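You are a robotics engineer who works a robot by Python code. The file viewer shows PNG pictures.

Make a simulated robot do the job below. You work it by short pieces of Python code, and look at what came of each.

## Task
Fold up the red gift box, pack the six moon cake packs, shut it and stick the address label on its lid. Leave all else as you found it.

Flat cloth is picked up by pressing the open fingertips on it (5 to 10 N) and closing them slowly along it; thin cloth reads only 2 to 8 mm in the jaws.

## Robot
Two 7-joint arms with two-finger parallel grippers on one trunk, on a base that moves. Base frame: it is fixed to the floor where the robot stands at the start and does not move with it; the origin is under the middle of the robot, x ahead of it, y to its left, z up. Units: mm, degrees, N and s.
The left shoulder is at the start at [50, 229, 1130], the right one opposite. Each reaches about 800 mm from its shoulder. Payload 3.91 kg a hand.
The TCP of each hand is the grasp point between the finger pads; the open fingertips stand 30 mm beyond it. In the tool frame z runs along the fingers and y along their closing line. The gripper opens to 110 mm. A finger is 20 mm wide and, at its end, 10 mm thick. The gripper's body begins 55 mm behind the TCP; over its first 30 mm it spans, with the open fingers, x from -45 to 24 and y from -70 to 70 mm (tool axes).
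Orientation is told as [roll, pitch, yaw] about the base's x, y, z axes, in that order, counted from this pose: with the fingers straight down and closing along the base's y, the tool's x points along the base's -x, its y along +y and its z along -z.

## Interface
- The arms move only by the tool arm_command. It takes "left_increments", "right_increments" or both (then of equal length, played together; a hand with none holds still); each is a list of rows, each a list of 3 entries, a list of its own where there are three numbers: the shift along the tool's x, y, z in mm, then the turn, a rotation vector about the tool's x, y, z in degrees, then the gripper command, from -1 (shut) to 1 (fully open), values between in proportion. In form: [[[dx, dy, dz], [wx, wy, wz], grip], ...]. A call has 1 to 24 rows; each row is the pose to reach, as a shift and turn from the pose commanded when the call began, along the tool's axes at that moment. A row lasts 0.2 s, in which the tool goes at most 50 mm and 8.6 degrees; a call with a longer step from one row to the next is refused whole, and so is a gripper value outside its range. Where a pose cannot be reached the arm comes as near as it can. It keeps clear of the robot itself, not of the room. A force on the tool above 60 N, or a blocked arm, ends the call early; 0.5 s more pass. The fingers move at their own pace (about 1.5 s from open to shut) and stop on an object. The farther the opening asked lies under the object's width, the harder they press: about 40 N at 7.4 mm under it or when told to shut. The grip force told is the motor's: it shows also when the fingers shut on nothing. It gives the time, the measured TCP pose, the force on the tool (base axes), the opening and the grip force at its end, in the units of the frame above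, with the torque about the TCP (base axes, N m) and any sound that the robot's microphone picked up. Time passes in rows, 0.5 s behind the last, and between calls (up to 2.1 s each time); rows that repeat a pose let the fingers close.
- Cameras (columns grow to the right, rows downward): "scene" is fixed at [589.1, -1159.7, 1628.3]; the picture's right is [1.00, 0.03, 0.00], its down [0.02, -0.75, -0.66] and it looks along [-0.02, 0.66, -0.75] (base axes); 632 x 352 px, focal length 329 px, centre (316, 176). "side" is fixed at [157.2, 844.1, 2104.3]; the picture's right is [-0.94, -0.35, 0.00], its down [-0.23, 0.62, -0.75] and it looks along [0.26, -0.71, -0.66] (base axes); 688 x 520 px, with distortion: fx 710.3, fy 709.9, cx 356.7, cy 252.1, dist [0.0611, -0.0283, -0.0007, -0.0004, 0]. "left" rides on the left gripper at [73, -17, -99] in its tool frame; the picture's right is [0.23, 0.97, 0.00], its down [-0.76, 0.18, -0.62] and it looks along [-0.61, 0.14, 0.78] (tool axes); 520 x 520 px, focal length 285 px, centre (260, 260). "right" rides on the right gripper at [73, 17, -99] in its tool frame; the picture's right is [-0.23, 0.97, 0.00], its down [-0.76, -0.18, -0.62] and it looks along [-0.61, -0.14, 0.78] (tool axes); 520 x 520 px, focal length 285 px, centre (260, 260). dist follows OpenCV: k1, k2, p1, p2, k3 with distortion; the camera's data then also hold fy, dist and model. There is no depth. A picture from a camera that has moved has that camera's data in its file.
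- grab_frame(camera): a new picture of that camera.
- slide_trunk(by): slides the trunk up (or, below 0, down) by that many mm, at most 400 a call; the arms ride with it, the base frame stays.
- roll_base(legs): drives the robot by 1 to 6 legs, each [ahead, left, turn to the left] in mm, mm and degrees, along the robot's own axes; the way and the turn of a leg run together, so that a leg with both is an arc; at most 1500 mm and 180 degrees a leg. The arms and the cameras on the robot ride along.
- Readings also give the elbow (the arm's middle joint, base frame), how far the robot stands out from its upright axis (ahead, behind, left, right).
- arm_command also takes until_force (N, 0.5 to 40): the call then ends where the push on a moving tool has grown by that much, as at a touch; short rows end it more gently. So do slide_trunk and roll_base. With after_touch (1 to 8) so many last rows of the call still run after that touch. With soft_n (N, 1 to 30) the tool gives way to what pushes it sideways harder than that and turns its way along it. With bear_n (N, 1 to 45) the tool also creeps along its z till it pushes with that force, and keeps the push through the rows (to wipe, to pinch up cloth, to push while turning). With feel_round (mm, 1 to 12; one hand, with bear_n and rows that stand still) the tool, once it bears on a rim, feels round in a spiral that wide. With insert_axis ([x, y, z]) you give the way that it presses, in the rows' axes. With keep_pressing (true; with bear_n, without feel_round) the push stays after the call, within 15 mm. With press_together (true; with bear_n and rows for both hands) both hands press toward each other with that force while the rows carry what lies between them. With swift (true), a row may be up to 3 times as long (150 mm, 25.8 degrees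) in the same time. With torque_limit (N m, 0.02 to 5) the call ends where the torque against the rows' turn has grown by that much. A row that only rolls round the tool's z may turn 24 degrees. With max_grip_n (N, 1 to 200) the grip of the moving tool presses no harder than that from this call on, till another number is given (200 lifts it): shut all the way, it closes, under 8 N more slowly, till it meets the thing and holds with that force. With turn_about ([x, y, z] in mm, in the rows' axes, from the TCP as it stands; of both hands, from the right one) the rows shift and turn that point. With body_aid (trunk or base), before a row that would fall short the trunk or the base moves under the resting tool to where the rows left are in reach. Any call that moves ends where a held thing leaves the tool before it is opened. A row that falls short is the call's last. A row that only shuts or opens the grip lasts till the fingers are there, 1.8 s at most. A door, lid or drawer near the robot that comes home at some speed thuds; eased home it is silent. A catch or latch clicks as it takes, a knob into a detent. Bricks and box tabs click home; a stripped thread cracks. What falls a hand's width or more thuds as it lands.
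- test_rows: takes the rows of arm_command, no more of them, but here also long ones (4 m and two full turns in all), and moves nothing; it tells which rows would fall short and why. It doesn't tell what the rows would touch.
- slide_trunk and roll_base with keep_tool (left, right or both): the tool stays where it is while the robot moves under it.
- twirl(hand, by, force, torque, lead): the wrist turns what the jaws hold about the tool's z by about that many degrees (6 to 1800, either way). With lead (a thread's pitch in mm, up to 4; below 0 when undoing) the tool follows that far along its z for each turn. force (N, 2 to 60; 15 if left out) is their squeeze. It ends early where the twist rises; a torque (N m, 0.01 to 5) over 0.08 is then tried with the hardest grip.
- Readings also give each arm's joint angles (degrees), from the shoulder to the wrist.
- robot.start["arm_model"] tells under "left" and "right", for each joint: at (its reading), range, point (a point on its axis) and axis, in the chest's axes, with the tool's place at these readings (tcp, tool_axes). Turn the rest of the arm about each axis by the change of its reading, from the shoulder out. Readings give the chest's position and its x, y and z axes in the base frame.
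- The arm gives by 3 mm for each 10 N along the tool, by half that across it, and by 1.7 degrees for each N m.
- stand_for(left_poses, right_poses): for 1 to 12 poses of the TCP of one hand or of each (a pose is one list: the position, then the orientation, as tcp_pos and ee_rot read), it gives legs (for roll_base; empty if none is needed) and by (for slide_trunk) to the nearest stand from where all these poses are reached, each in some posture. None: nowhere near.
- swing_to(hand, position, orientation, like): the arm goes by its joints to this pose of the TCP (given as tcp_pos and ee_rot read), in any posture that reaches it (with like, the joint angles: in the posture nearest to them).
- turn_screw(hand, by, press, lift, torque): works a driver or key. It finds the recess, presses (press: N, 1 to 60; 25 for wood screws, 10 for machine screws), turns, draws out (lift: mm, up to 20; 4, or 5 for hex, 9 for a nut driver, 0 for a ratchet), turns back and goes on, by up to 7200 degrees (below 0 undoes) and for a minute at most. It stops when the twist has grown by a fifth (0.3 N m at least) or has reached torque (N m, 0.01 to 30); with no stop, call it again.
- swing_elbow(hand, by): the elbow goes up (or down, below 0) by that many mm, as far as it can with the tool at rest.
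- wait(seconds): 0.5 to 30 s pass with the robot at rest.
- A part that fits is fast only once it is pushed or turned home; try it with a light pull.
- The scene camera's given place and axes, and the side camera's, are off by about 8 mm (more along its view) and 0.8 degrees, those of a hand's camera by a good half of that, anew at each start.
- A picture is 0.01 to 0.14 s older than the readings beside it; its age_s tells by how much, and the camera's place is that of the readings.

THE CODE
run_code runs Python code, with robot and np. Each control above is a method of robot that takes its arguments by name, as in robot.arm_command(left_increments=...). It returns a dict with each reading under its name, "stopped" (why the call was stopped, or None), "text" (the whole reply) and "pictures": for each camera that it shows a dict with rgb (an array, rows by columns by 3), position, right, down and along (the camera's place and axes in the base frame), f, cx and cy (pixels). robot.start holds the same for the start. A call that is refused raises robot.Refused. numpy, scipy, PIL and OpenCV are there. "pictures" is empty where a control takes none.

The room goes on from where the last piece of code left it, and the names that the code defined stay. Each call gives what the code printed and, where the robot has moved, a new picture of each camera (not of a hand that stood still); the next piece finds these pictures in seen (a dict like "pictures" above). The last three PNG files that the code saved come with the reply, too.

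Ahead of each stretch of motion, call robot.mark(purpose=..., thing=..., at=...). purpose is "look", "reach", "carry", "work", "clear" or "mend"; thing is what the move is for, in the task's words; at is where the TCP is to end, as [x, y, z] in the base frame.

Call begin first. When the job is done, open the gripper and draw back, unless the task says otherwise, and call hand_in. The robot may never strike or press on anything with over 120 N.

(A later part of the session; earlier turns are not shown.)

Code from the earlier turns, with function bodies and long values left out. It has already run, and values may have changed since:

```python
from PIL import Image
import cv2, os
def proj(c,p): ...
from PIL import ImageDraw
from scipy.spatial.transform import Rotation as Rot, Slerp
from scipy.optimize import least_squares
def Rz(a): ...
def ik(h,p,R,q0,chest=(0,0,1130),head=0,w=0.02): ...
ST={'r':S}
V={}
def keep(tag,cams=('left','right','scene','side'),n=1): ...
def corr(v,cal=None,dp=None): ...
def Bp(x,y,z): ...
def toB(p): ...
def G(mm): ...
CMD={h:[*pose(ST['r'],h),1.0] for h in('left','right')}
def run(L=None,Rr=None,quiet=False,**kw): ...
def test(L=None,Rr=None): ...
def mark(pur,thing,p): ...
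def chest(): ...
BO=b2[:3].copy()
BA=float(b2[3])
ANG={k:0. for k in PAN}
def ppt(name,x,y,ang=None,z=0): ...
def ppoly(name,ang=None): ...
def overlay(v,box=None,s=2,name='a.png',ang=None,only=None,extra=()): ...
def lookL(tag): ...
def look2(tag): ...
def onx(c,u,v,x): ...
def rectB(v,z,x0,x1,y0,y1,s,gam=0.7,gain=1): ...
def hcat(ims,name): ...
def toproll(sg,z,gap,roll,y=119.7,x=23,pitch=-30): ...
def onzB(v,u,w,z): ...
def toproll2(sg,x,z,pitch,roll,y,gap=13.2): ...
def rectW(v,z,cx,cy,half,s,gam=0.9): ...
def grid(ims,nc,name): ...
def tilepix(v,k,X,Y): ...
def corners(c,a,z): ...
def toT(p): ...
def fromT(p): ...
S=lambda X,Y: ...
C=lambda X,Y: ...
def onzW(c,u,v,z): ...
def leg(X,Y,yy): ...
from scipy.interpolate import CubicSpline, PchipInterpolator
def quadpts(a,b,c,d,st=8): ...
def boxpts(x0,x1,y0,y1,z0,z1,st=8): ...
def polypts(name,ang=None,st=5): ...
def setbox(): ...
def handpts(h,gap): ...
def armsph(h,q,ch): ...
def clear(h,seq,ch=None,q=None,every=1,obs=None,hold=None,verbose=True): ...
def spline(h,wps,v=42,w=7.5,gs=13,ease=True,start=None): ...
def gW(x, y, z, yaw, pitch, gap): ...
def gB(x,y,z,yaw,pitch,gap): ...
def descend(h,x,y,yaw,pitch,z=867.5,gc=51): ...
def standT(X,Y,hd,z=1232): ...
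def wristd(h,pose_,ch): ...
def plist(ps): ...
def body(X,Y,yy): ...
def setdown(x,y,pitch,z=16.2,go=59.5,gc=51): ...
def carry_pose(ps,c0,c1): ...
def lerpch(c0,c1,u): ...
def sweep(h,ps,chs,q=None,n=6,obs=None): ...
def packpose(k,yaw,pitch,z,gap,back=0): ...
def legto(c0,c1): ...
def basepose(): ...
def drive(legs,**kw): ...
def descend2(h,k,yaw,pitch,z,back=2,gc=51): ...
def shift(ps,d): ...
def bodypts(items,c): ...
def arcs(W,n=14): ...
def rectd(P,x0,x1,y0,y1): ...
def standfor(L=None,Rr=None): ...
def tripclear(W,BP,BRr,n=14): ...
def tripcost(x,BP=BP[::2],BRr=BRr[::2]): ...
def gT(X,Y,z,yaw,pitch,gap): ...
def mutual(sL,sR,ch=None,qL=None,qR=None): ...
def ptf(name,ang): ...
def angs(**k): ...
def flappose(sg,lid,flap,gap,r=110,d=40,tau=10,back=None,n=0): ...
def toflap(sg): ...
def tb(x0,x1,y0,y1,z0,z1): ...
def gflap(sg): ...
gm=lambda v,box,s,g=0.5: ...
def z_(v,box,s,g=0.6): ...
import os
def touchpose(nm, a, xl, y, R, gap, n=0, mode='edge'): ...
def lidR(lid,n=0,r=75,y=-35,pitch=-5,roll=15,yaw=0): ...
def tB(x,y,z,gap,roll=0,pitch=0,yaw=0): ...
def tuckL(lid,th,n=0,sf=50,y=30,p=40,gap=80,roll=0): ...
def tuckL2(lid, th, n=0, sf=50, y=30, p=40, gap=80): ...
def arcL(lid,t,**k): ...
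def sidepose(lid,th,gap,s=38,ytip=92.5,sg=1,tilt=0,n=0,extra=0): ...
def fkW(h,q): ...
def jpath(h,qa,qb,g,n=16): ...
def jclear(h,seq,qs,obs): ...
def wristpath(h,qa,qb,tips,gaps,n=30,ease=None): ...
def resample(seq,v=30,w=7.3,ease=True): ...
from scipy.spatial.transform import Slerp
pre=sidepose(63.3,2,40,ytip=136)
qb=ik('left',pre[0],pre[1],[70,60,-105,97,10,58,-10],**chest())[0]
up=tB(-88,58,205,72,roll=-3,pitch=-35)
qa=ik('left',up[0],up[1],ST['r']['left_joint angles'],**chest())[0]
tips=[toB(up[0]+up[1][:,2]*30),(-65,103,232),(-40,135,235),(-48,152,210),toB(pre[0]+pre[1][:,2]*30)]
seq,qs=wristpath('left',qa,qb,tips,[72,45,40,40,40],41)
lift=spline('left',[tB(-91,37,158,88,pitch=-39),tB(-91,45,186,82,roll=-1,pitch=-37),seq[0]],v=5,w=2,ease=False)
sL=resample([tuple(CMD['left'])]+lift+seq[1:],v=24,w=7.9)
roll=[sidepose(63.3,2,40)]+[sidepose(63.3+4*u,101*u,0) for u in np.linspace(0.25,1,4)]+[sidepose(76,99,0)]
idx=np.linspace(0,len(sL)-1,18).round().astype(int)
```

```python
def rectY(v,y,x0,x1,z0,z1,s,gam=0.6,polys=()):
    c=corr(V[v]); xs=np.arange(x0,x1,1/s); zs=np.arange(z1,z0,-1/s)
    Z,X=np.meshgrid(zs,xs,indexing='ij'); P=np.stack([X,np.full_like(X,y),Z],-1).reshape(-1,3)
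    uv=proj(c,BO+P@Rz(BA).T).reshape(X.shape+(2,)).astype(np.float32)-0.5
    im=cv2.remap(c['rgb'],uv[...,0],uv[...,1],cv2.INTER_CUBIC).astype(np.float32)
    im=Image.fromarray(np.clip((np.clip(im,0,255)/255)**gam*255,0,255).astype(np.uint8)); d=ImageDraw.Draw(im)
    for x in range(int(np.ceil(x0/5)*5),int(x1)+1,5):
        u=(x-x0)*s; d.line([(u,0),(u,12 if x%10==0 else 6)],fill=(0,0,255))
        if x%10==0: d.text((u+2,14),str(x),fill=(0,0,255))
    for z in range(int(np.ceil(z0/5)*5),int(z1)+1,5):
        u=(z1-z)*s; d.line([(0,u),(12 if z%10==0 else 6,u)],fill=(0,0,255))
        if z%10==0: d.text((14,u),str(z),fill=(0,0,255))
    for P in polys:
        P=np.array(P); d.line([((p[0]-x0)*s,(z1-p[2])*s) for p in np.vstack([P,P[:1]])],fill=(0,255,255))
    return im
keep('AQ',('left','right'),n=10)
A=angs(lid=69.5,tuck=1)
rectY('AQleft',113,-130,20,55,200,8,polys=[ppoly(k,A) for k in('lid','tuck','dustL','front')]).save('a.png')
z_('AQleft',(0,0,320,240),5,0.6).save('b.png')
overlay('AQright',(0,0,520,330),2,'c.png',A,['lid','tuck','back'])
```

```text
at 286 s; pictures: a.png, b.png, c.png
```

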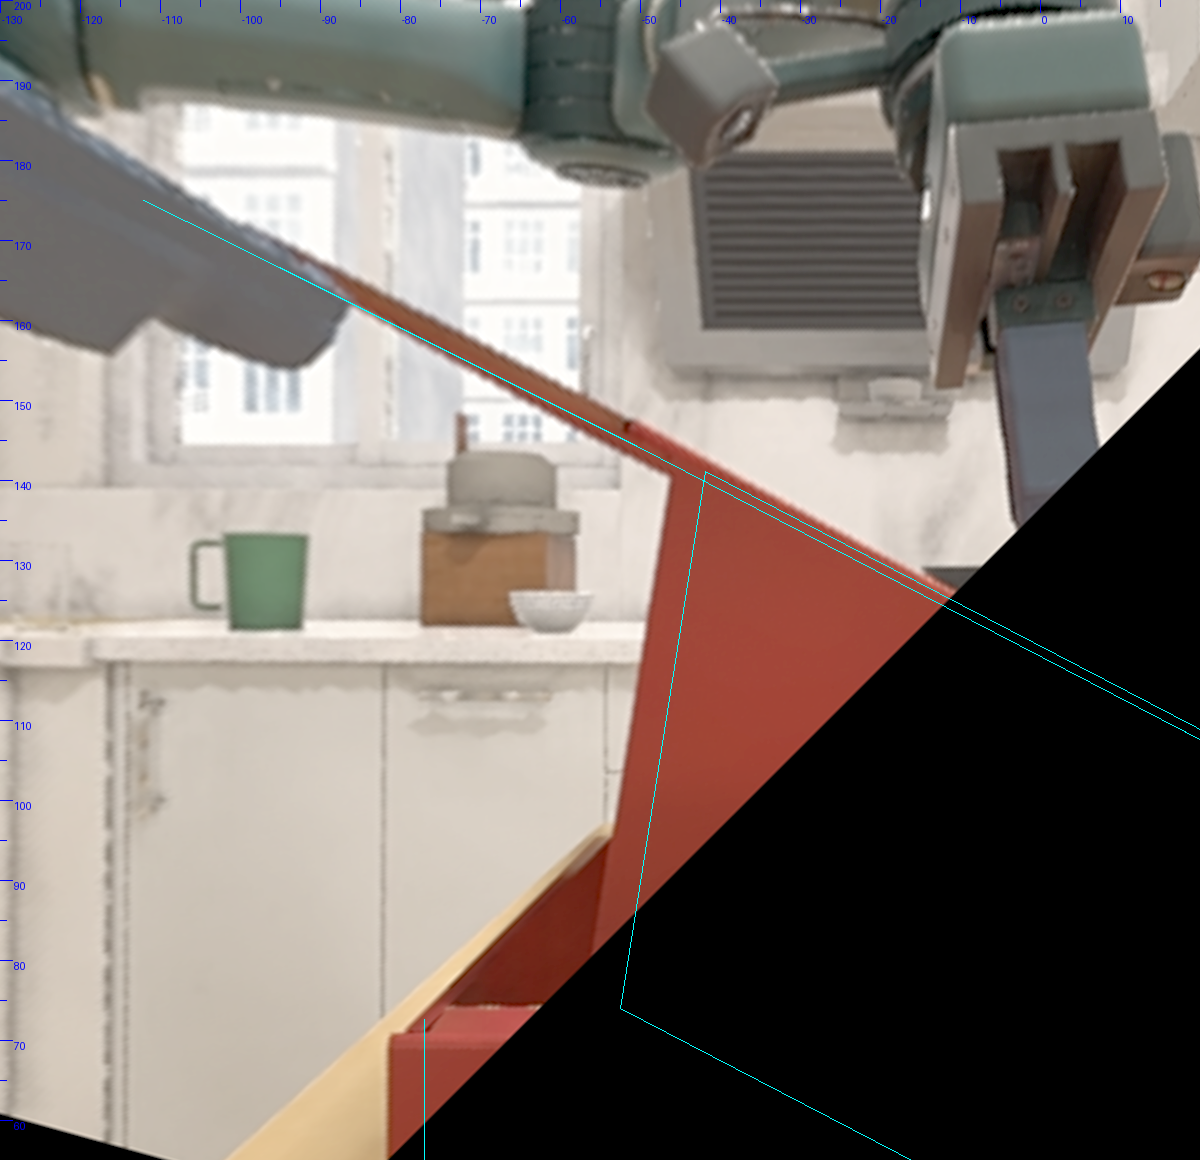

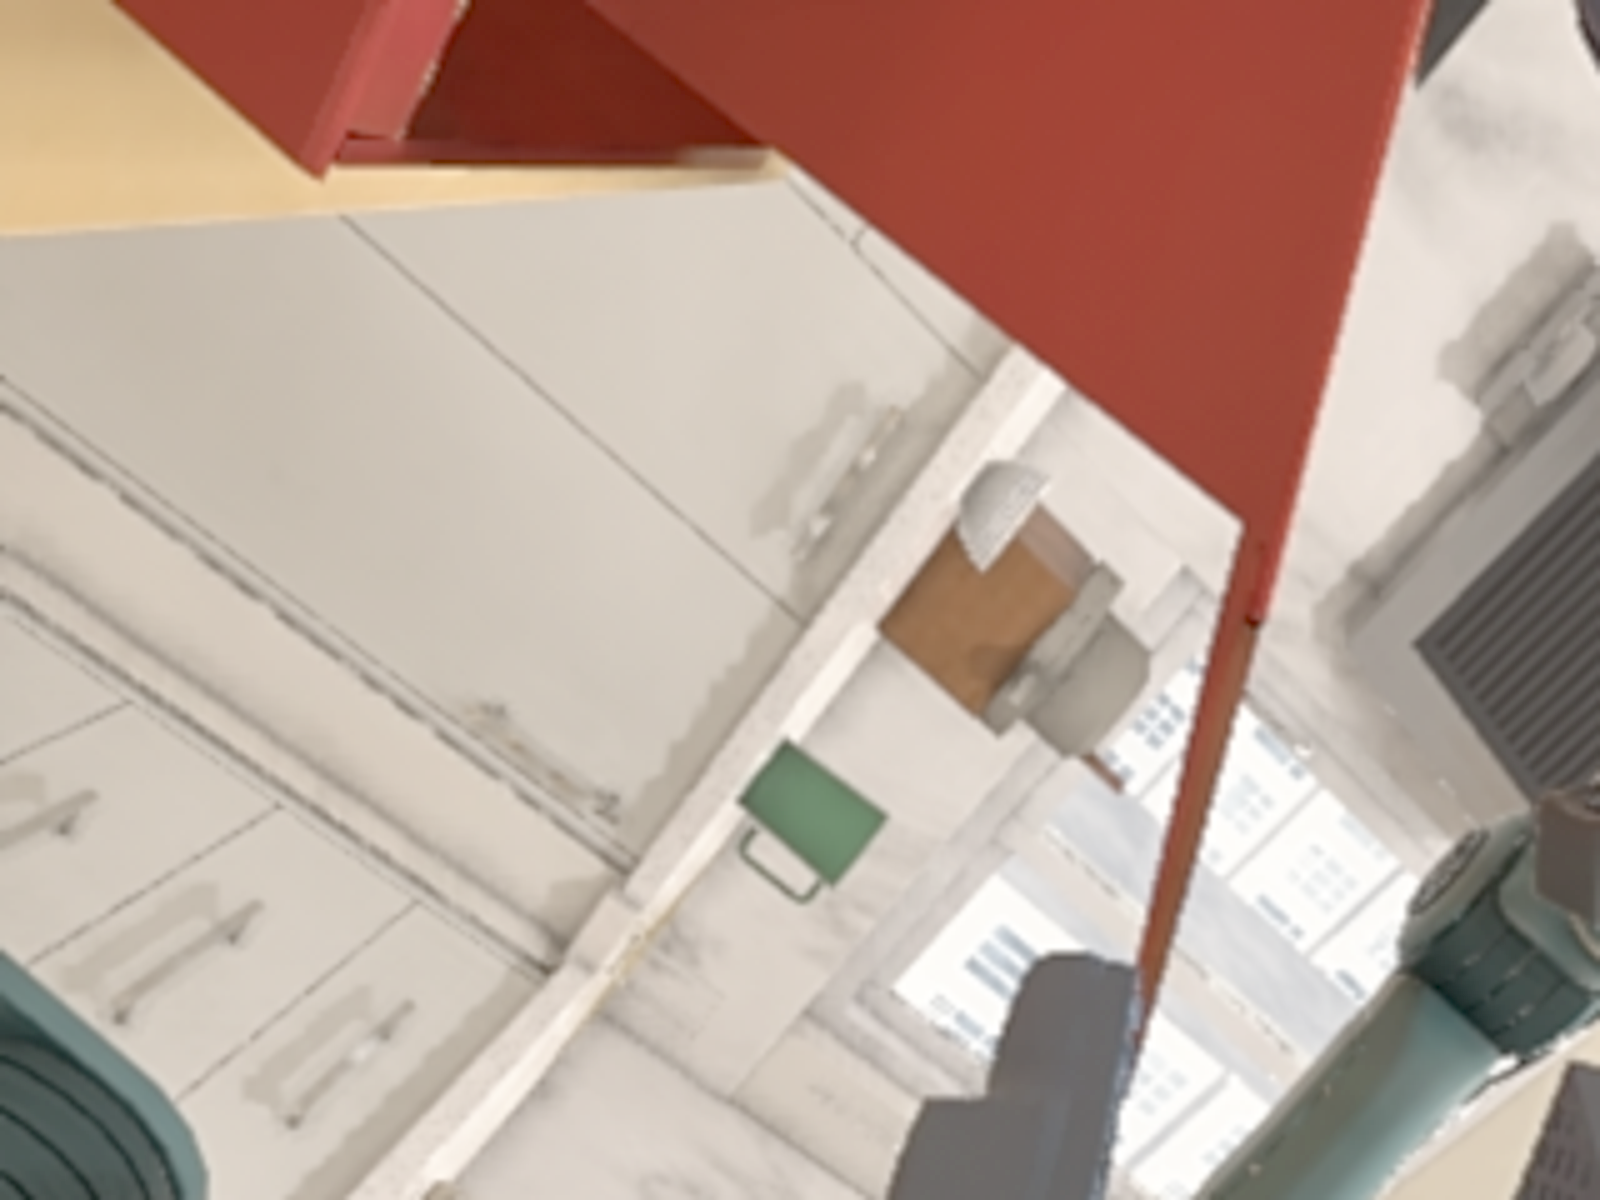

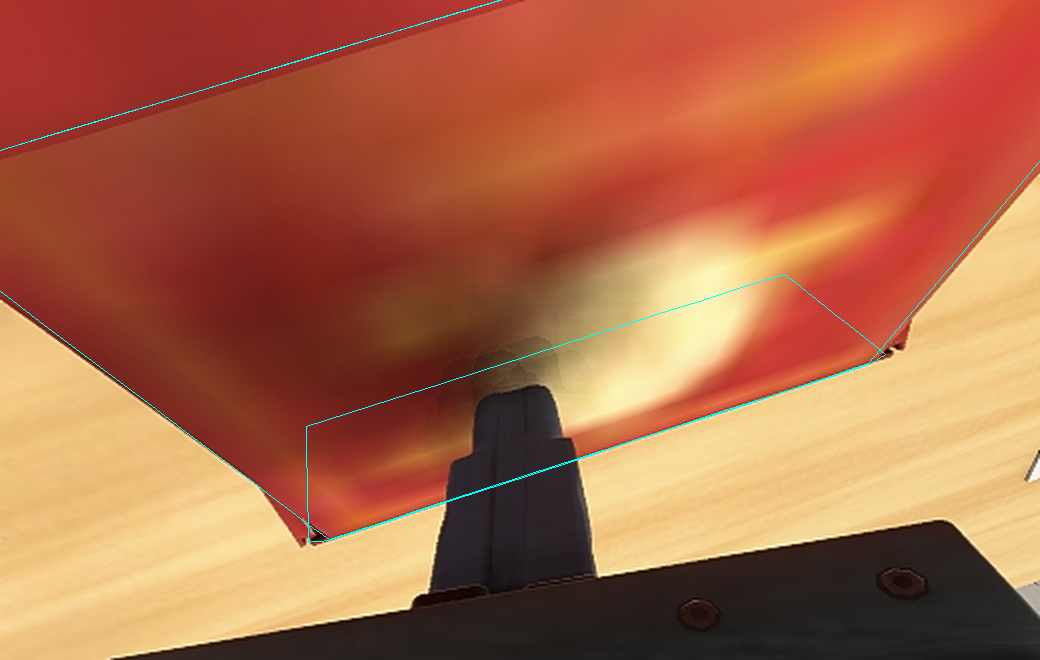

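```python
ANG.update(back=84.5,lid=67.2,front=92.3,tuck=0.5); setbox()
print(ppt('lid',308,112,z=-1.1).round(1),ppt('front',-151.7,120).round(1))
SP=dict(s=43,ytip=94)
s=spline('left',[sidepose(67.2,0.5,32,s=42,ytip=119),sidepose(67.2,0.5,20,**SP)],v=16,w=4)
s+=[sidepose(67.2,0.5,0,**SP)]
clear('left',s[:-1],obs=['lid','walls','disp'])
rl=[sidepose(67.2,t,2.2,**SP) for t in np.linspace(0,100,6)]
clear('left',rl,obs=['walls','disp','card']); mutual(rl,[CMD['right']])
mark('reach','tuck flap of the lid (pinch its left edge)',s[-1][0])
r=run(s)
keep('AR',n=6)
rectY('ARleft',105.5,-130,20,95,200,8,polys=[ppoly(k) for k in('lid','tuck','dustL','front')]).save('a.png')
```

```text
[-50.8 112.  147.3] [-73.9 120.   72.5]
0 [-78. 133. 175.] 38 [  68.   64. -100.   97.    5.   57.   -4.] 0.0 {}
1 [-85. 124. 168.] 35 [  66.   64. -100.   99.    5.   56.   -7.] 0.0 {'lid': 24}
2 [-89. 113. 167.] 29 [  66.   63. -100.  100.    5.   54.   -8.] 0.0 {'lid': 16}
3 [-90. 100. 167.] 23 [  66.   62. -100.  101.    6.   52.   -9.] 0.0 {'lid': 11}
4 [-89.  94. 167.] 20 [  66.   61. -100.  101.    6.   51.   -9.] 0.0 {'lid': 10}
left min {'lid': (10, 4), 'walls': (66, 2), 'disp_arm': (44, 1)} ikerr 0
0 [-89.  94. 168.] 2 [ 66.  61. -99. 101.   6.  51.  -8.] 0.0 {}
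1 [-93.  94. 154.] 2 [ 60.  61. -95. 100.   3.  51. -28.] 0.0 {}
2 [-93.  94. 139.] 2 [ 55.  60. -91.  98.   0.  52. -47.] 0.0 {}
3 [-87.  94. 125.] 2 [ 51.  58. -86.  95.  -2.  53. -66.] 0.0 {}
4 [-77.  94. 114.] 2 [ 48.  55. -82.  91.  -6.  55. -84.] 0.0 {'walls': 22}
5 [-64.  94. 106.] 2 [  45.   53.  -77.   86.   -9.   57. -102.] 0.0 {'walls': 18, 'disp_arm': 14}
left min {'walls': (18, 5), 'disp_arm': (14, 5), 'table': (40, 5), 'table_arm': (50, 5)} ikerr 0
mutual [121, 129, 136, 142, 145, 139]
t 287.8 stopped: None
  L tcpB [-88.7 123.9 168.3] tipB [-88.5  93.9 168.2] rpyB [  89.8  -28.1 -179.7] F [ 1.1 -0.2  0.8] T [-0.04 -0.09  0.05] gap 1.7 40.4 err [ 0.2 -0.1  0.9] q [65, 62, -99, 101, 6, 50, -8]
  R tcpB [ 30.4 -40.  148.3] tipB [ 33.  -33.7 119.1] rpyB [12.3 -5.1 -0.1] F [-0.5  0.   0.7] T [-0.01 -0.01  0.  ] gap 0.1 30.7 err [-0.1 -0.  -0.2] q [90, 22, -99, 84, 92, -68, 60]
  >> left joints allow a turn about the tool's z of: [220.0, -200.0]
at 288 s; pictures: scene, left, side, a.png
```

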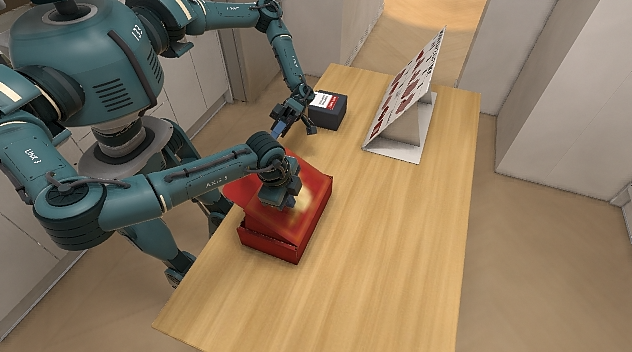

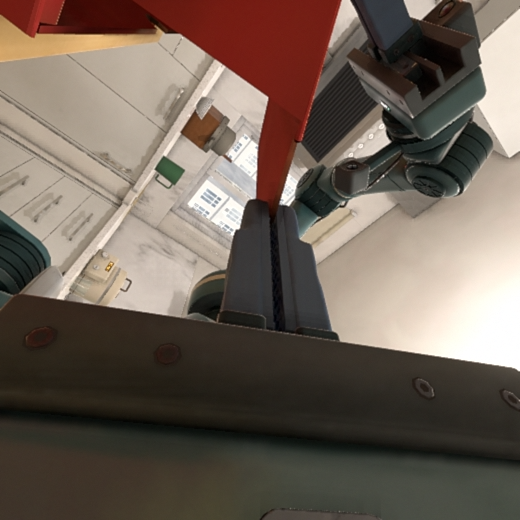

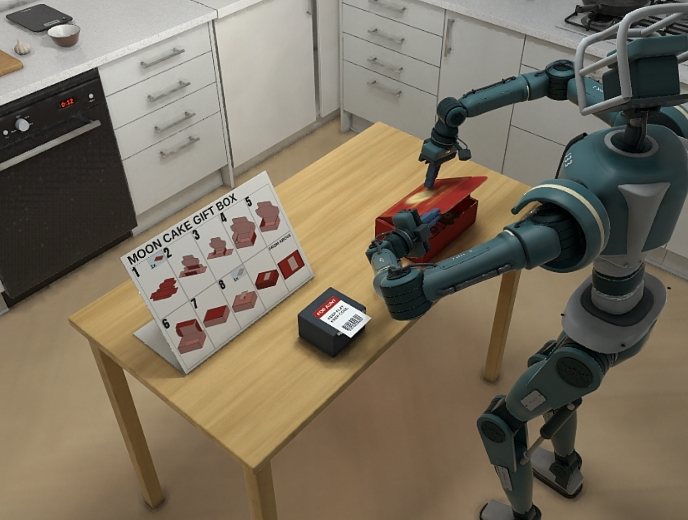

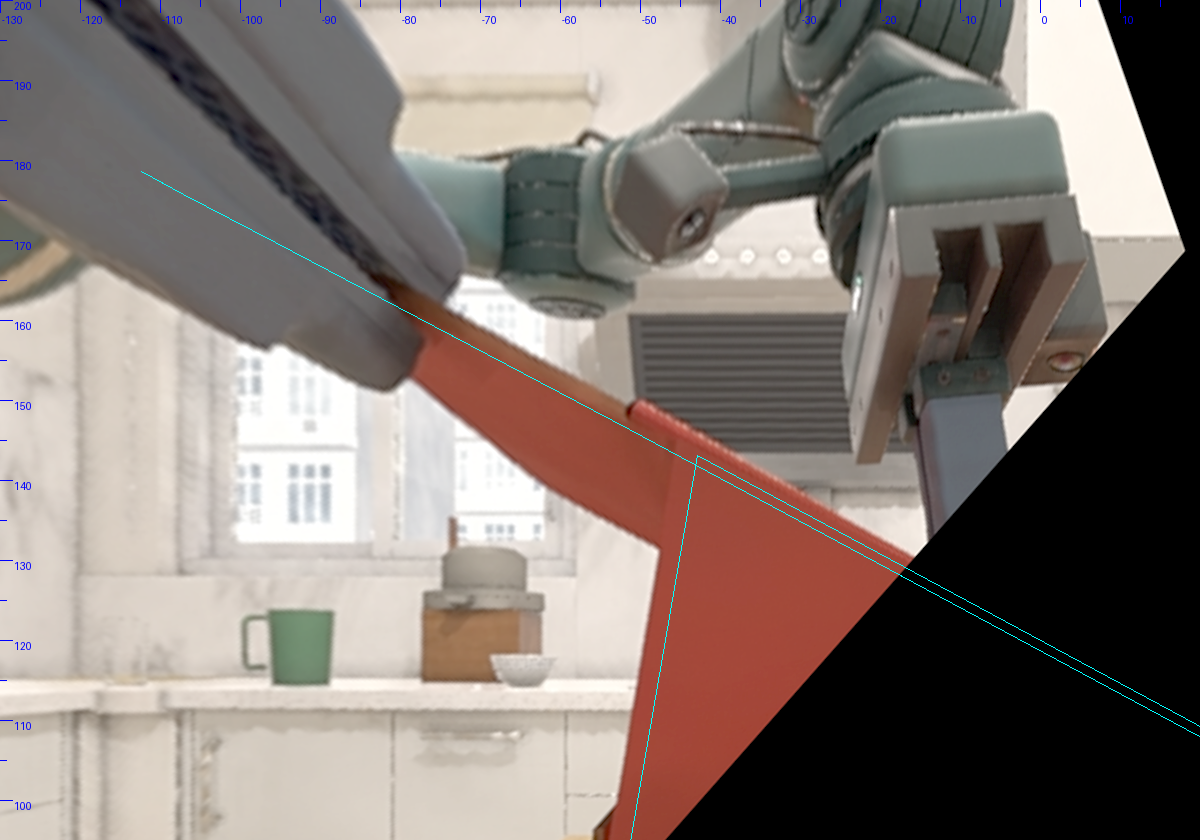

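```python
ANG.update(back=83,lid=68.8,tuck=0.5)
SP=dict(s=44.6,ytip=94)
off=CMD['left'][0]-sidepose(68.8,0.5,0,**SP)[0]; print((Rz(-BA)@off).round(1))
def sp(lid,th,gap=0,**k): return shift(sidepose(lid,th,gap,**{**SP,**k}),off)
us=np.r_[0.04,np.linspace(0.11,0.96,12),1.0]
s=[sp(68.8-1.0*u,96*u) for u in us]
t=test(s); assert 'every row' in t['text']
mark('work','tuck flap of the lid (fold it at its crease)',s[-1][0])
r=run(s)
keep('AS',n=6)
ANG.update(lid=67.8,tuck=96)
rectY('ASleft',105.5,-110,10,45,165,9,polys=[ppoly(k) for k in('lid','tuck','dustL','front')]).save('a.png')
z_('ASleft',(100,0,420,300),4,0.6).save('b.png')
```

```text
[-0.4 -0.  -0.2]
every row is in reach
t 291.0 stopped: None
  L tcpB [-64.3 124.6 106.9] tipB [-64.4  94.6 106.9] rpyB [  90.2   65.8 -180. ] F [-0.6  0.5 -0.4] T [-0.16  0.19 -0.03] gap 1.7 40.3 err [ 1.3  0.6 -1.1] q [46, 53, -79, 87, -8, 57, -97]
  R tcpB [ 30.5 -39.9 148.4] tipB [ 33.1 -33.5 119.2] rpyB [12.3 -5.1 -0.1] F [ 0.4 -0.  -0.3] T [ 0.01 -0.01 -0.01] gap 0.1 31.2 err [-0.   0.1 -0.1] q [90, 22, -99, 84, 92, -68, 60]
  >> left joints allow a turn about the tool's z of: [110.0, -300.0]
at 291 s; pictures: scene, left, side, a.png, b.png
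```

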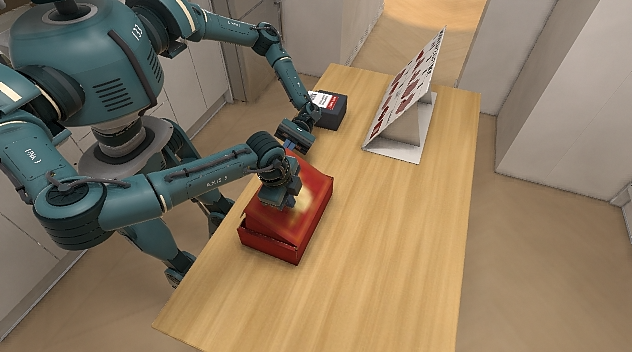

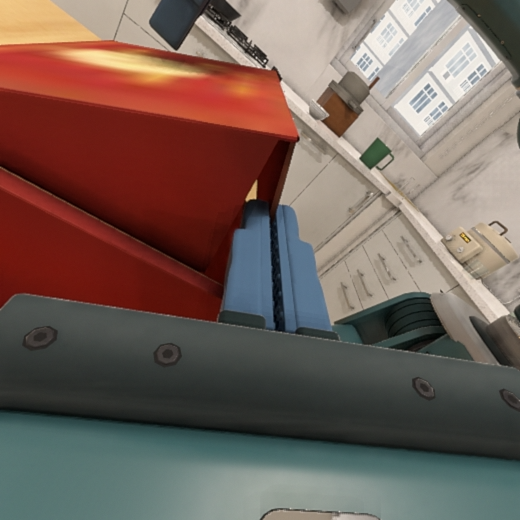

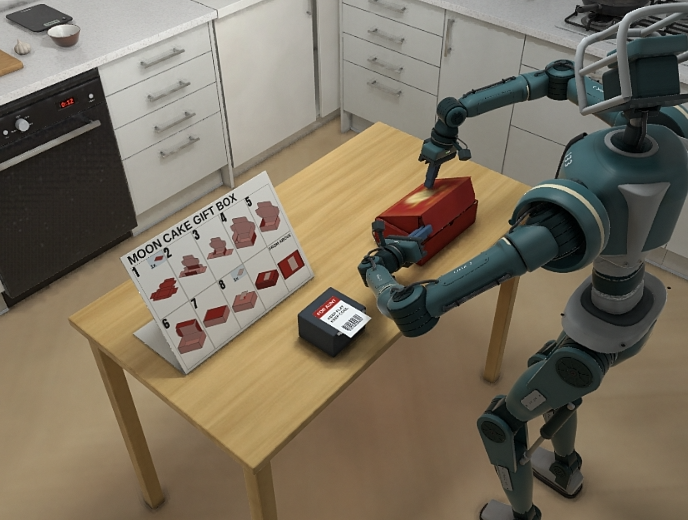

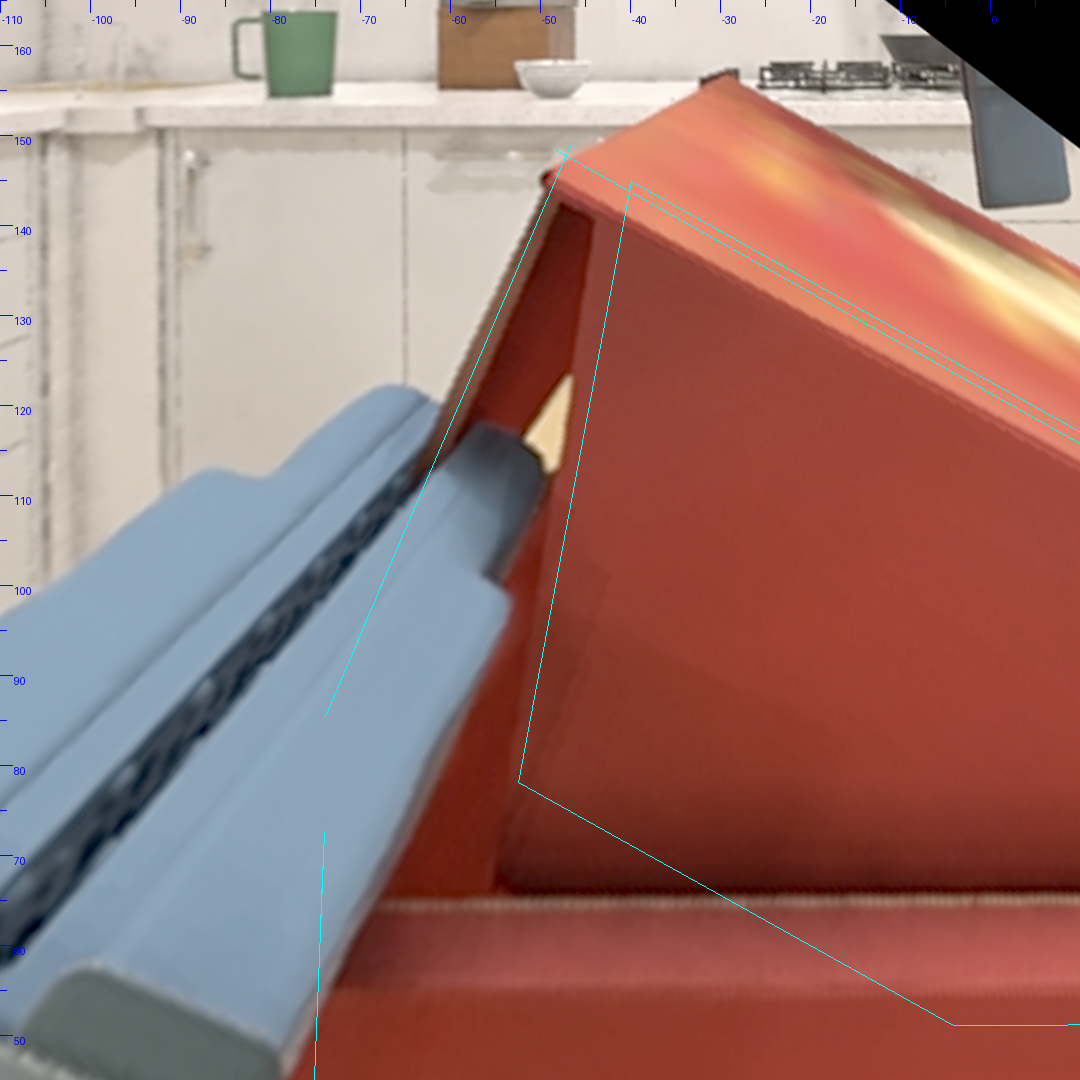

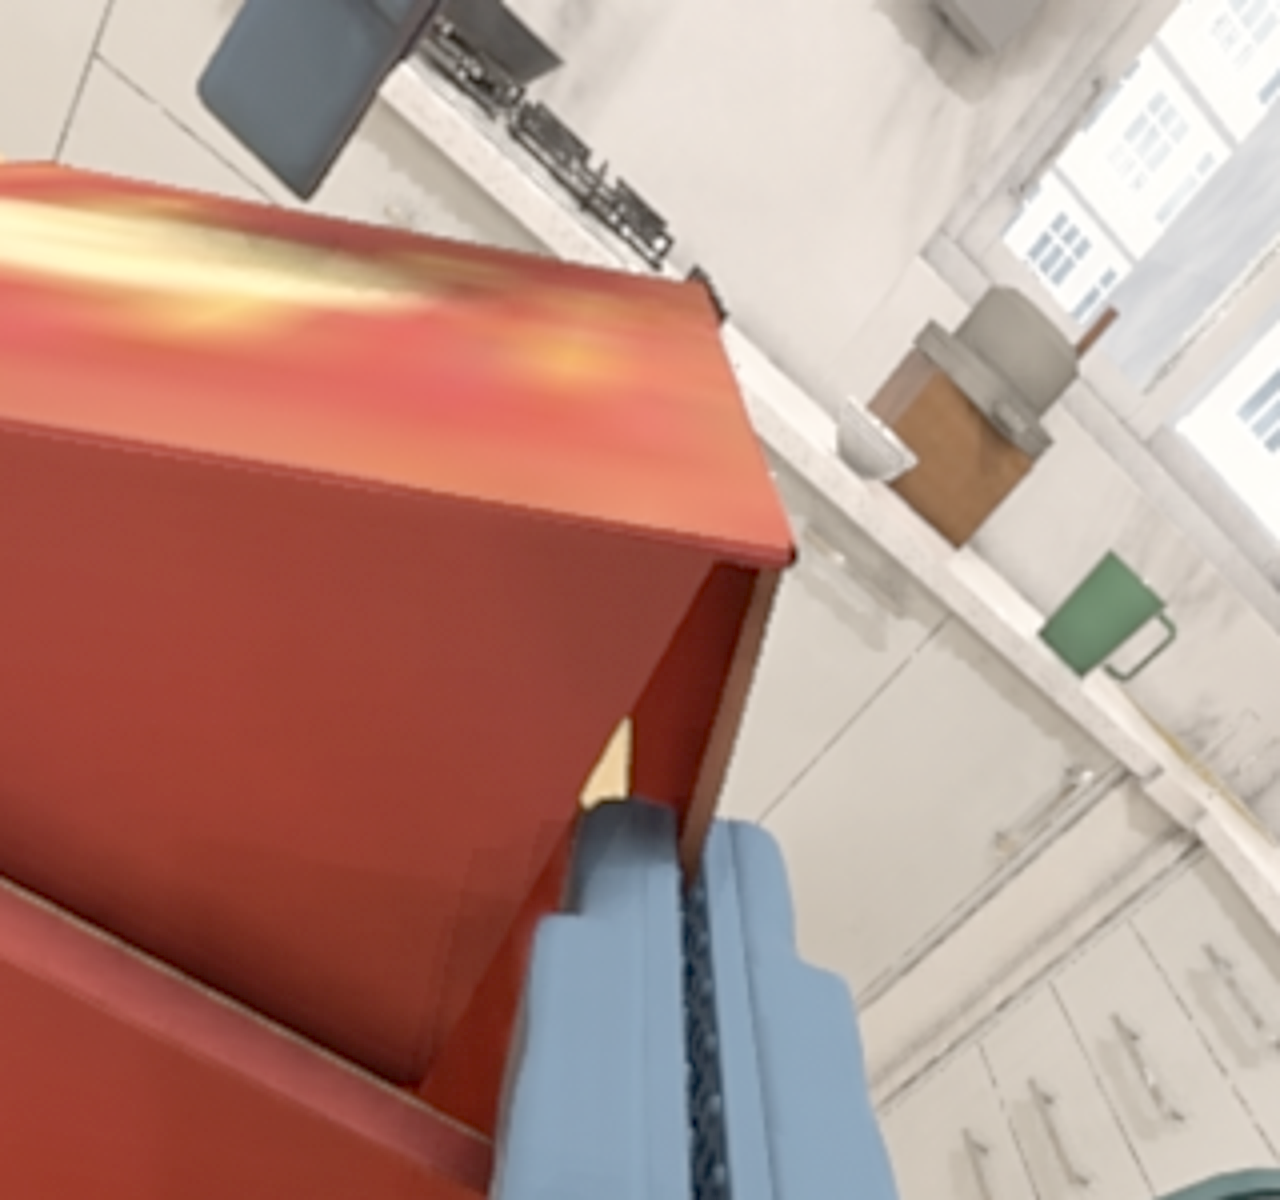

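```python
keep('AS',n=10)
rectY('ASleft',113.5,-80,-30,70,155,13).save('a.png')
ANG.update(lid=68.3,tuck=92)
overlay('ASright',(0,0,520,330),2,'b.png',ANG,['lid','tuck','back','outL','outR'])
overlay('ASscene',(200,150,350,280),6,'c1.png',ANG,['lid','tuck','outR','back'])
overlay('AQscene',(200,150,350,280),6,'c2.png',ANG,['lid','tuck','outR','back'])
grid([Image.open('c1.png'),Image.open('c2.png')],2,'c.png'); os.remove('c1.png'); os.remove('c2.png')
print(toB(corr(V['ASleft'])['position']))
```

```text
[-19.53060519 217.06317637 161.35046838]
at 291 s; pictures: a.png, b.png, c.png
```

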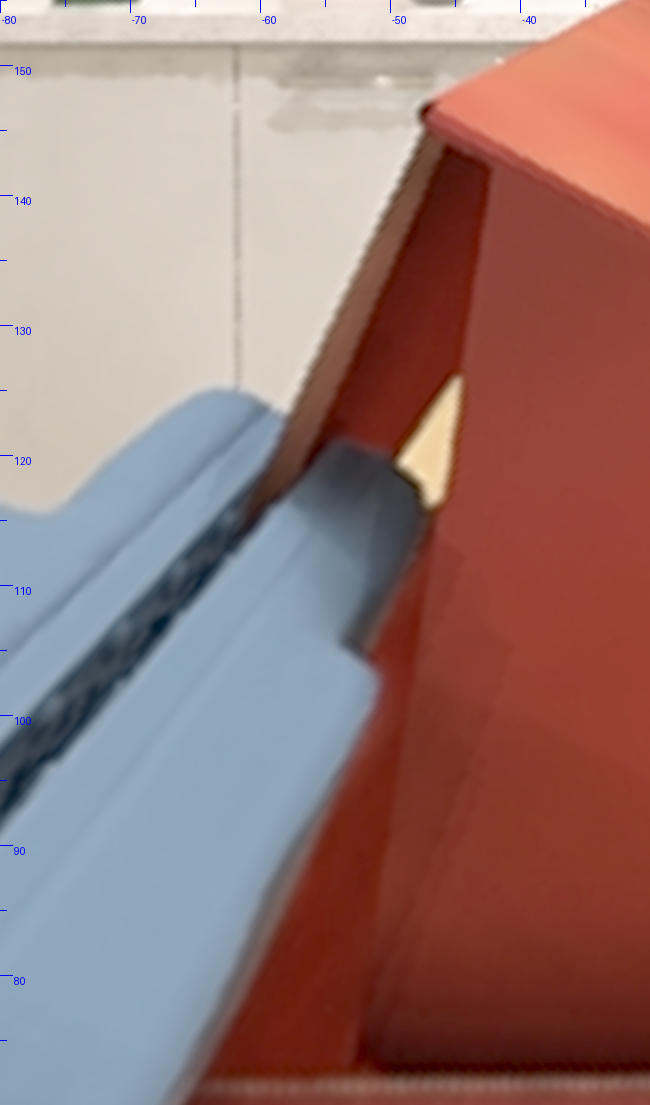

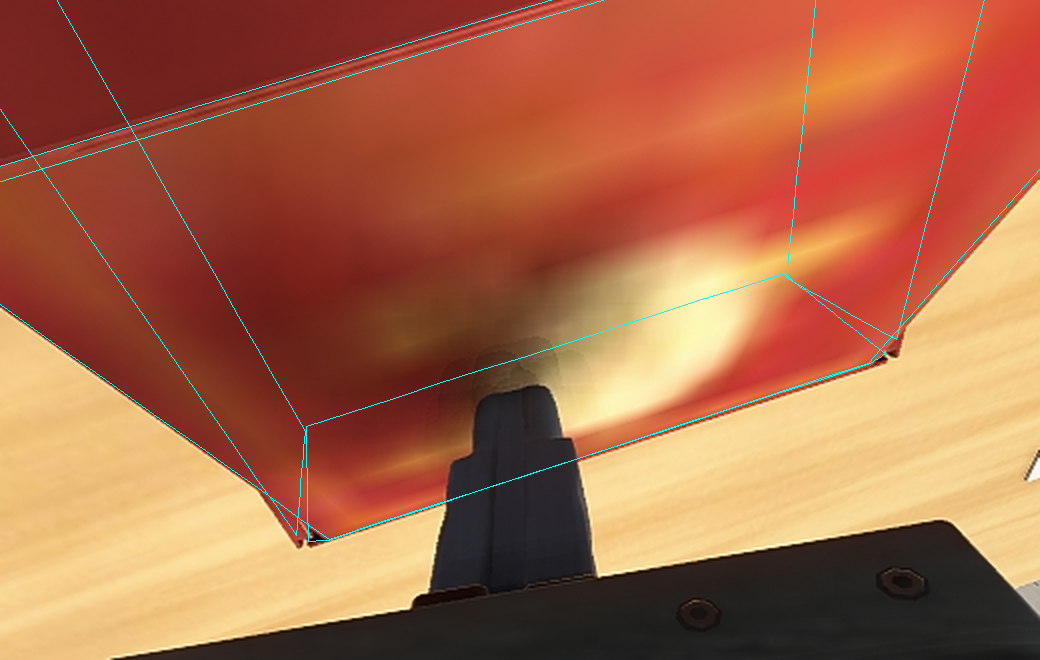

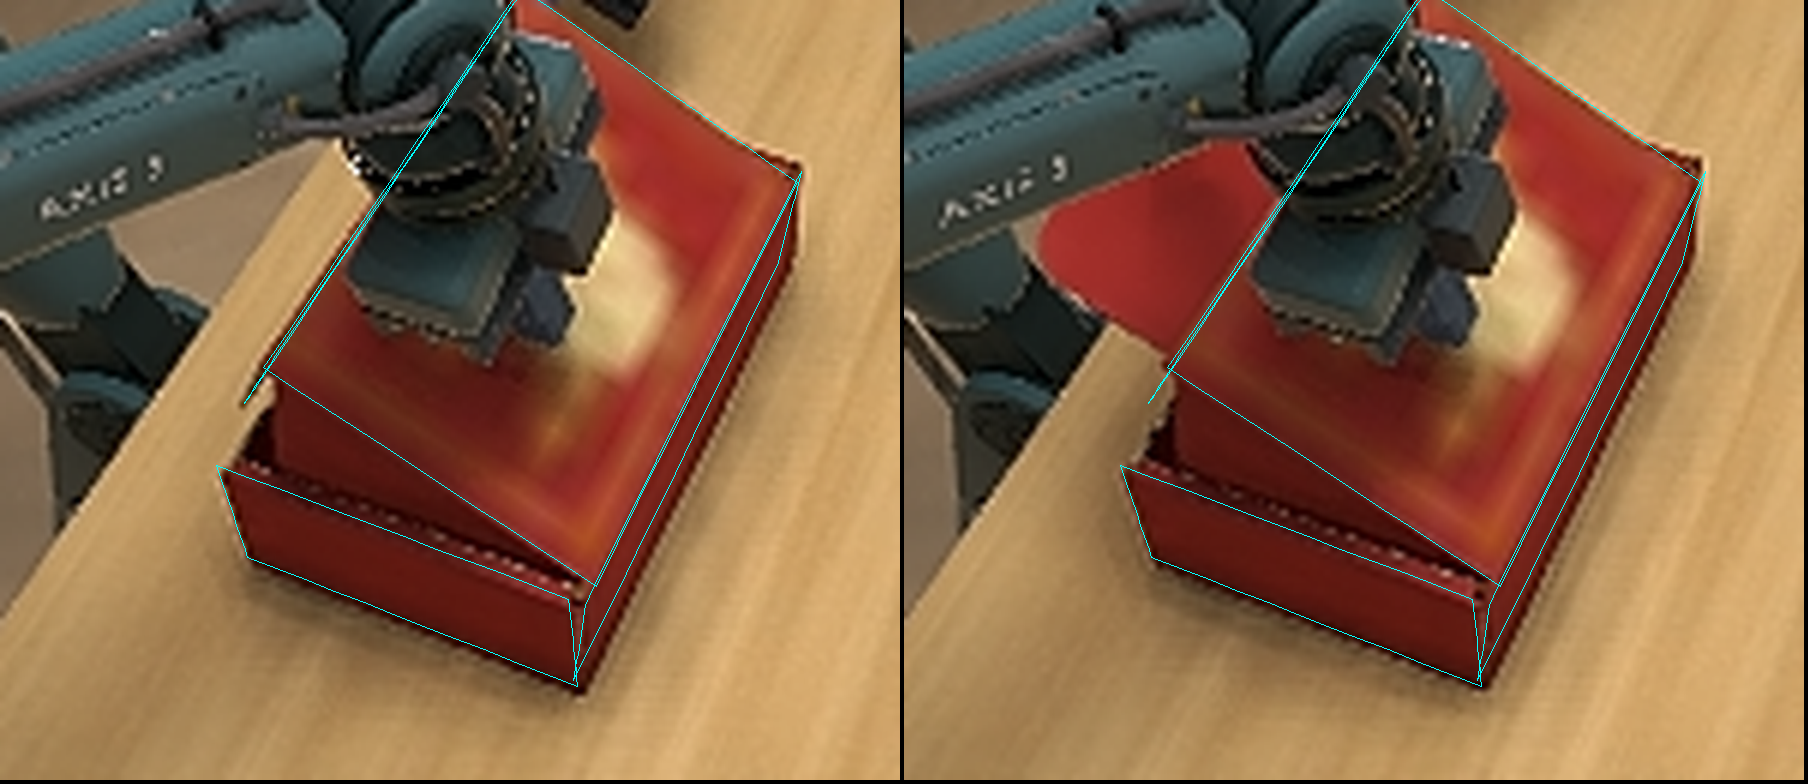

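```python
def fwdR(t,psi,roll=0):
    t,psi=np.radians(t),np.radians(psi); z=np.array([np.cos(t)*np.cos(psi),-np.cos(t)*np.sin(psi),-np.sin(t)]); x=np.array([np.sin(psi),np.cos(psi),0])
    return Rz(BA)@np.c_[x,np.cross(z,x),z]@Rz(roll)
def fwd(x,y,z,t,psi,gap,roll=0):
    R=fwdR(t,psi,roll); return (Bp(x,y,z)-R[:,2]*30,R,G(gap) if gap else -1.)
def pushL(lid,th,s,t,psi=28,y=-20,n=0):
    return touchpose('tuck',angs(lid=lid,tuck=th),308+s,y,fwdR(t,psi),0,n)
qcur=np.array(ST['r']['left_joint angles'])
unr=[sp(67.8-4.3*u,96-45*u) for u in np.linspace(0,1,7)]
b=clear('left',unr,obs=['walls','disp'],verbose=False); q1=b[2][-1]; print(q1,b[0])
for psi in(20,28,40):
  for seed in([80,25,-110,125,0,-70,10],):
    q=np.array(seed,float)
    for lid,th,s_,t in((63.3,46,55,25),(63.3,80,53,17),(63.3,103,52,12),(76,100,50,9)):
        ps=pushL(lid,th,s_,t,psi); q,e,el=ik('left',ps[0],ps[1],q,**chest()); print(psi,lid,th,toB(ps[0]+ps[1][:,2]*30).round(0),'wrist',toB(ps[0]-ps[1][:,2]*190).round(0),q,e)
```

```text
[ 56.  59. -90.  97.  -0.  52. -51.] {'walls': (19, 0), 'walls_arm': (94, 2), 'disp': (130, 4), 'disp_arm': (21, 0), 'table': (40, 0), 'table_arm': (54, 0)}
20 63.3 46 [-96. -20. 156.] wrist [-283.   48.  249.] [  76.   20. -111.  135.   -2.  -96.   11.] 0.0
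20 63.3 80 [-80. -20. 130.] wrist [-278.   52.  194.] [  72.   19. -119.  128.  -17.  -93.   16.] 0.0
20 63.3 103 [-63. -20. 119.] wrist [-265.   54.  165.] [  71.   19. -122.  123.  -25.  -91.   20.] 0.0
20 76 100 [-70. -20.  88.] wrist [-274.   54.  123.] [  67.   17. -126.  117.  -32.  -92.   24.] 0.0
28 63.3 46 [-97. -20. 156.] wrist [-273.   74.  249.] [  78.   26. -114.  137.   -4.  -84.    9.] 0.0
28 63.3 80 [-81. -20. 130.] wrist [-267.   79.  194.] [  73.   26. -120.  130.  -21.  -82.   15.] 0.0
28 63.3 103 [-64. -20. 119.] wrist [-254.   81.  165.] [  72.   26. -122.  124.  -30.  -80.   19.] 0.0
28 76 100 [-71. -20.  88.] wrist [-263.   82.  123.] [  67.   24. -125.  119.  -38.  -81.   23.] 0.0
40 63.3 46 [-99. -20. 156.] wrist [-252.  108.  249.] [  82.   34. -116.  138.   -7.  -65.    6.] 0.0
40 63.3 80 [-83. -20. 130.] wrist [-245.  115.  194.] [  74.   35. -119.  131.  -27.  -62.   12.] 0.0
40 63.3 103 [-66. -20. 119.] wrist [-231.  118.  165.] [  71.   35. -119.  125.  -37.  -59.   18.] 0.0
40 76 100 [-73. -20.  88.] wrist [-240.  120.  123.] [  65.   34. -121.  119.  -48.  -61.   23.] 0.0
at 291 s; pictures: none, as the robot has not moved
```

```python
ANG.update(lid=63.3,tuck=46); setbox()
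PS=36
unr=[sp(67.8-4.2*u,96-45*u) for u in(.08,.23,.39,.55,.71,.87,1)]
rel=[sp(63.6,51,18)]
outp=sp(63.6,49,16,ytip=121,s=47)
qa=ik('left',outp[0],outp[1],q1,**chest())[0]
st=pushL(63.3,46,55,25,PS,n=9); qb=ik('left',st[0],st[1],[82,34,-116,138,-7,-65,6],**chest())[0]
T0=toB(outp[0]+outp[1][:,2]*30); T1=toB(st[0]+st[1][:,2]*30); print(T0,T1,qa,qb)
tips=[T0,(-84,124,178),(-80,92,190),(-84,42,185),T1]
seq,qs=wristpath('left',qa,qb,tips,[16,6,0,0,0],41)
jclear('left',seq[::3]+seq[-1:],qs[::3]+qs[-1:],['lid','disp','walls'])
seq=[(p,R,g if g>-0.97 else -1.) for p,R,g in seq]
lead=spline('left',[outp],v=5,w=2,ease=False,start=rel[0])
tr=resample(rel+lead+seq[1:],v=26,w=7.8)
sL=unr+rel+tr; print(len(sL))
arc=[pushL(63.3,th,55-3*u,25-13*u,PS) for u,th in zip(np.linspace(0,1,7),np.linspace(46,104,7))]
t=test(sL); t=test([sL[i] for i in np.linspace(0,len(sL)-1,15).round().astype(int)]+arc+[pushL(76,100,50,9,PS)])
mutual(arc,[CMD['right']],qL=qb)
```

```text
[-87.4370752  121.         146.02266117] [-100.36749961  -20.          164.96264984] [ 56.  62. -90.  96.   0.  56. -50.] [  81.   32. -115.  139.   -5.  -72.    6.]
[-87. 121. 146.] wrist [-87. 341. 146.] elb [-303.  492.  292.] [56, 62, -90, 96, 0, 56, -50] {'lid': 16, 'disp_arm': 28, 'walls': 53}
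[-86. 123. 158.] wrist [-106.  341.  175.] elb [-318.  505.  312.] [60, 67, -92, 104, 0, 46, -46] {'lid': 18, 'disp_arm': 54}
[-85. 124. 168.] wrist [-126.  338.  200.] elb [-333.  514.  327.] [63, 72, -94, 111, -1, 37, -42] {'lid': 20}
[-84. 124. 176.] wrist [-145.  331.  220.] elb [-346.  521.  339.] [66, 75, -96, 118, -1, 27, -37] {'lid': 23}
[-83. 122. 181.] wrist [-163.  320.  235.] elb [-353.  524.  346.] [69, 77, -98, 123, -2, 18, -33] {'lid': 25}
[-82. 113. 186.] wrist [-176.  302.  246.] elb [-351.  524.  349.] [71, 77, -99, 128, -2, 8, -29] {'lid': 26}
[-80. 100. 189.] wrist [-187.  281.  255.] elb [-342.  521.  350.] [73, 75, -101, 132, -2, -2, -25] {'lid': 27}
[-80.  88. 190.] wrist [-198.  260.  262.] elb [-328.  516.  349.] [75, 72, -103, 135, -3, -11, -21] {'lid': 28}
[-81.  74. 189.] wrist [-207.  237.  266.] elb [-309.  508.  347.] [77, 68, -105, 138, -3, -21, -16] {'lid': 27}
[-82.  58. 187.] wrist [-216.  213.  269.] elb [-285.  495.  346.] [79, 63, -107, 139, -3, -30, -12] {'lid': 26}
[-84.  42. 185.] wrist [-224.  188.  271.] elb [-258.  478.  344.] [80, 58, -109, 141, -4, -40, -8] {'lid': 24}
[-87.  25. 181.] wrist [-233.  163.  271.] elb [-229.  454.  343.] [81, 51, -111, 141, -4, -50, -4] {'lid': 21}
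[-92.   6. 175.] wrist [-244.  136.  267.] elb [-201.  424.  340.] [82, 43, -112, 141, -4, -59, 0] {'lid': 17, 'other': 57}
[-98. -13. 168.] wrist [-257.  108.  261.] elb [-175.  387.  337.] [82, 35, -114, 140, -5, -69, 5] {'lid': 11, 'other': 57}
[-100.  -20.  165.] wrist [-261.   98.  258.] elb [-168.  373.  335.] [82, 32, -115, 139, -5, -72, 6] {'lid': 9, 'other': 58}
21
every row is in reach
every row is in reach
mutual [66, 73, 75, 75, 74, 74, 73]
at 291 s; pictures: scene, side
```

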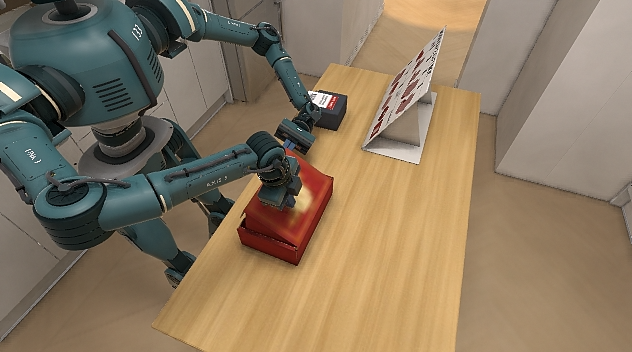

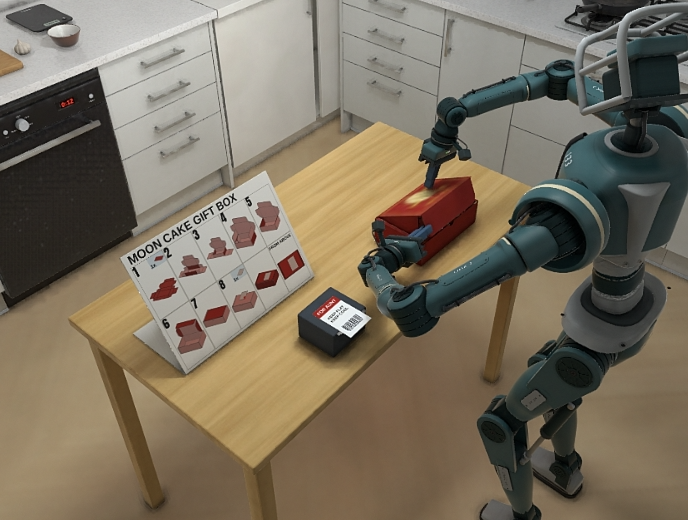

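```python
mark('clear','tuck flap of the lid (ease it back and let go)',rel[0][0])
r=run(unr+rel)
keep('AT',n=6)
rectY('ATleft',105.5,-130,10,85,185,8,polys=[ppoly(k) for k in('lid','tuck','dustL')]).save('a.png')
overlay('ATright',(0,0,520,330),2,'b.png',ANG,['lid','tuck','back'])
```

```text
t 292.8 stopped: None
  L tcpB [-83.7 123.5 145.9] tipB [-83.6  93.5 145.9] rpyB [  90.    16.9 -179.8] F [ 1.  -0.5 -0.6] T [-0.04 -0.01  0.  ] gap 17.8 0.1 err [ 1.  -0.5  0.7] q [55, 59, -89, 97, 0, 51, -50]
  R tcpB [ 30.4 -39.9 148.5] tipB [ 33.  -33.6 119.3] rpyB [12.3 -5.1 -0.1] F [-0.5 -0.6 -0.6] T [ 0.    0.   -0.01] gap 0.1 30.8 err [-0.1  0.1  0. ] q [90, 22, -99, 84, 92, -68, 60]
  >> left joints allow a turn about the tool's z of: [170.0, -250.0]
at 293 s; pictures: scene, left, side, a.png, b.png
```

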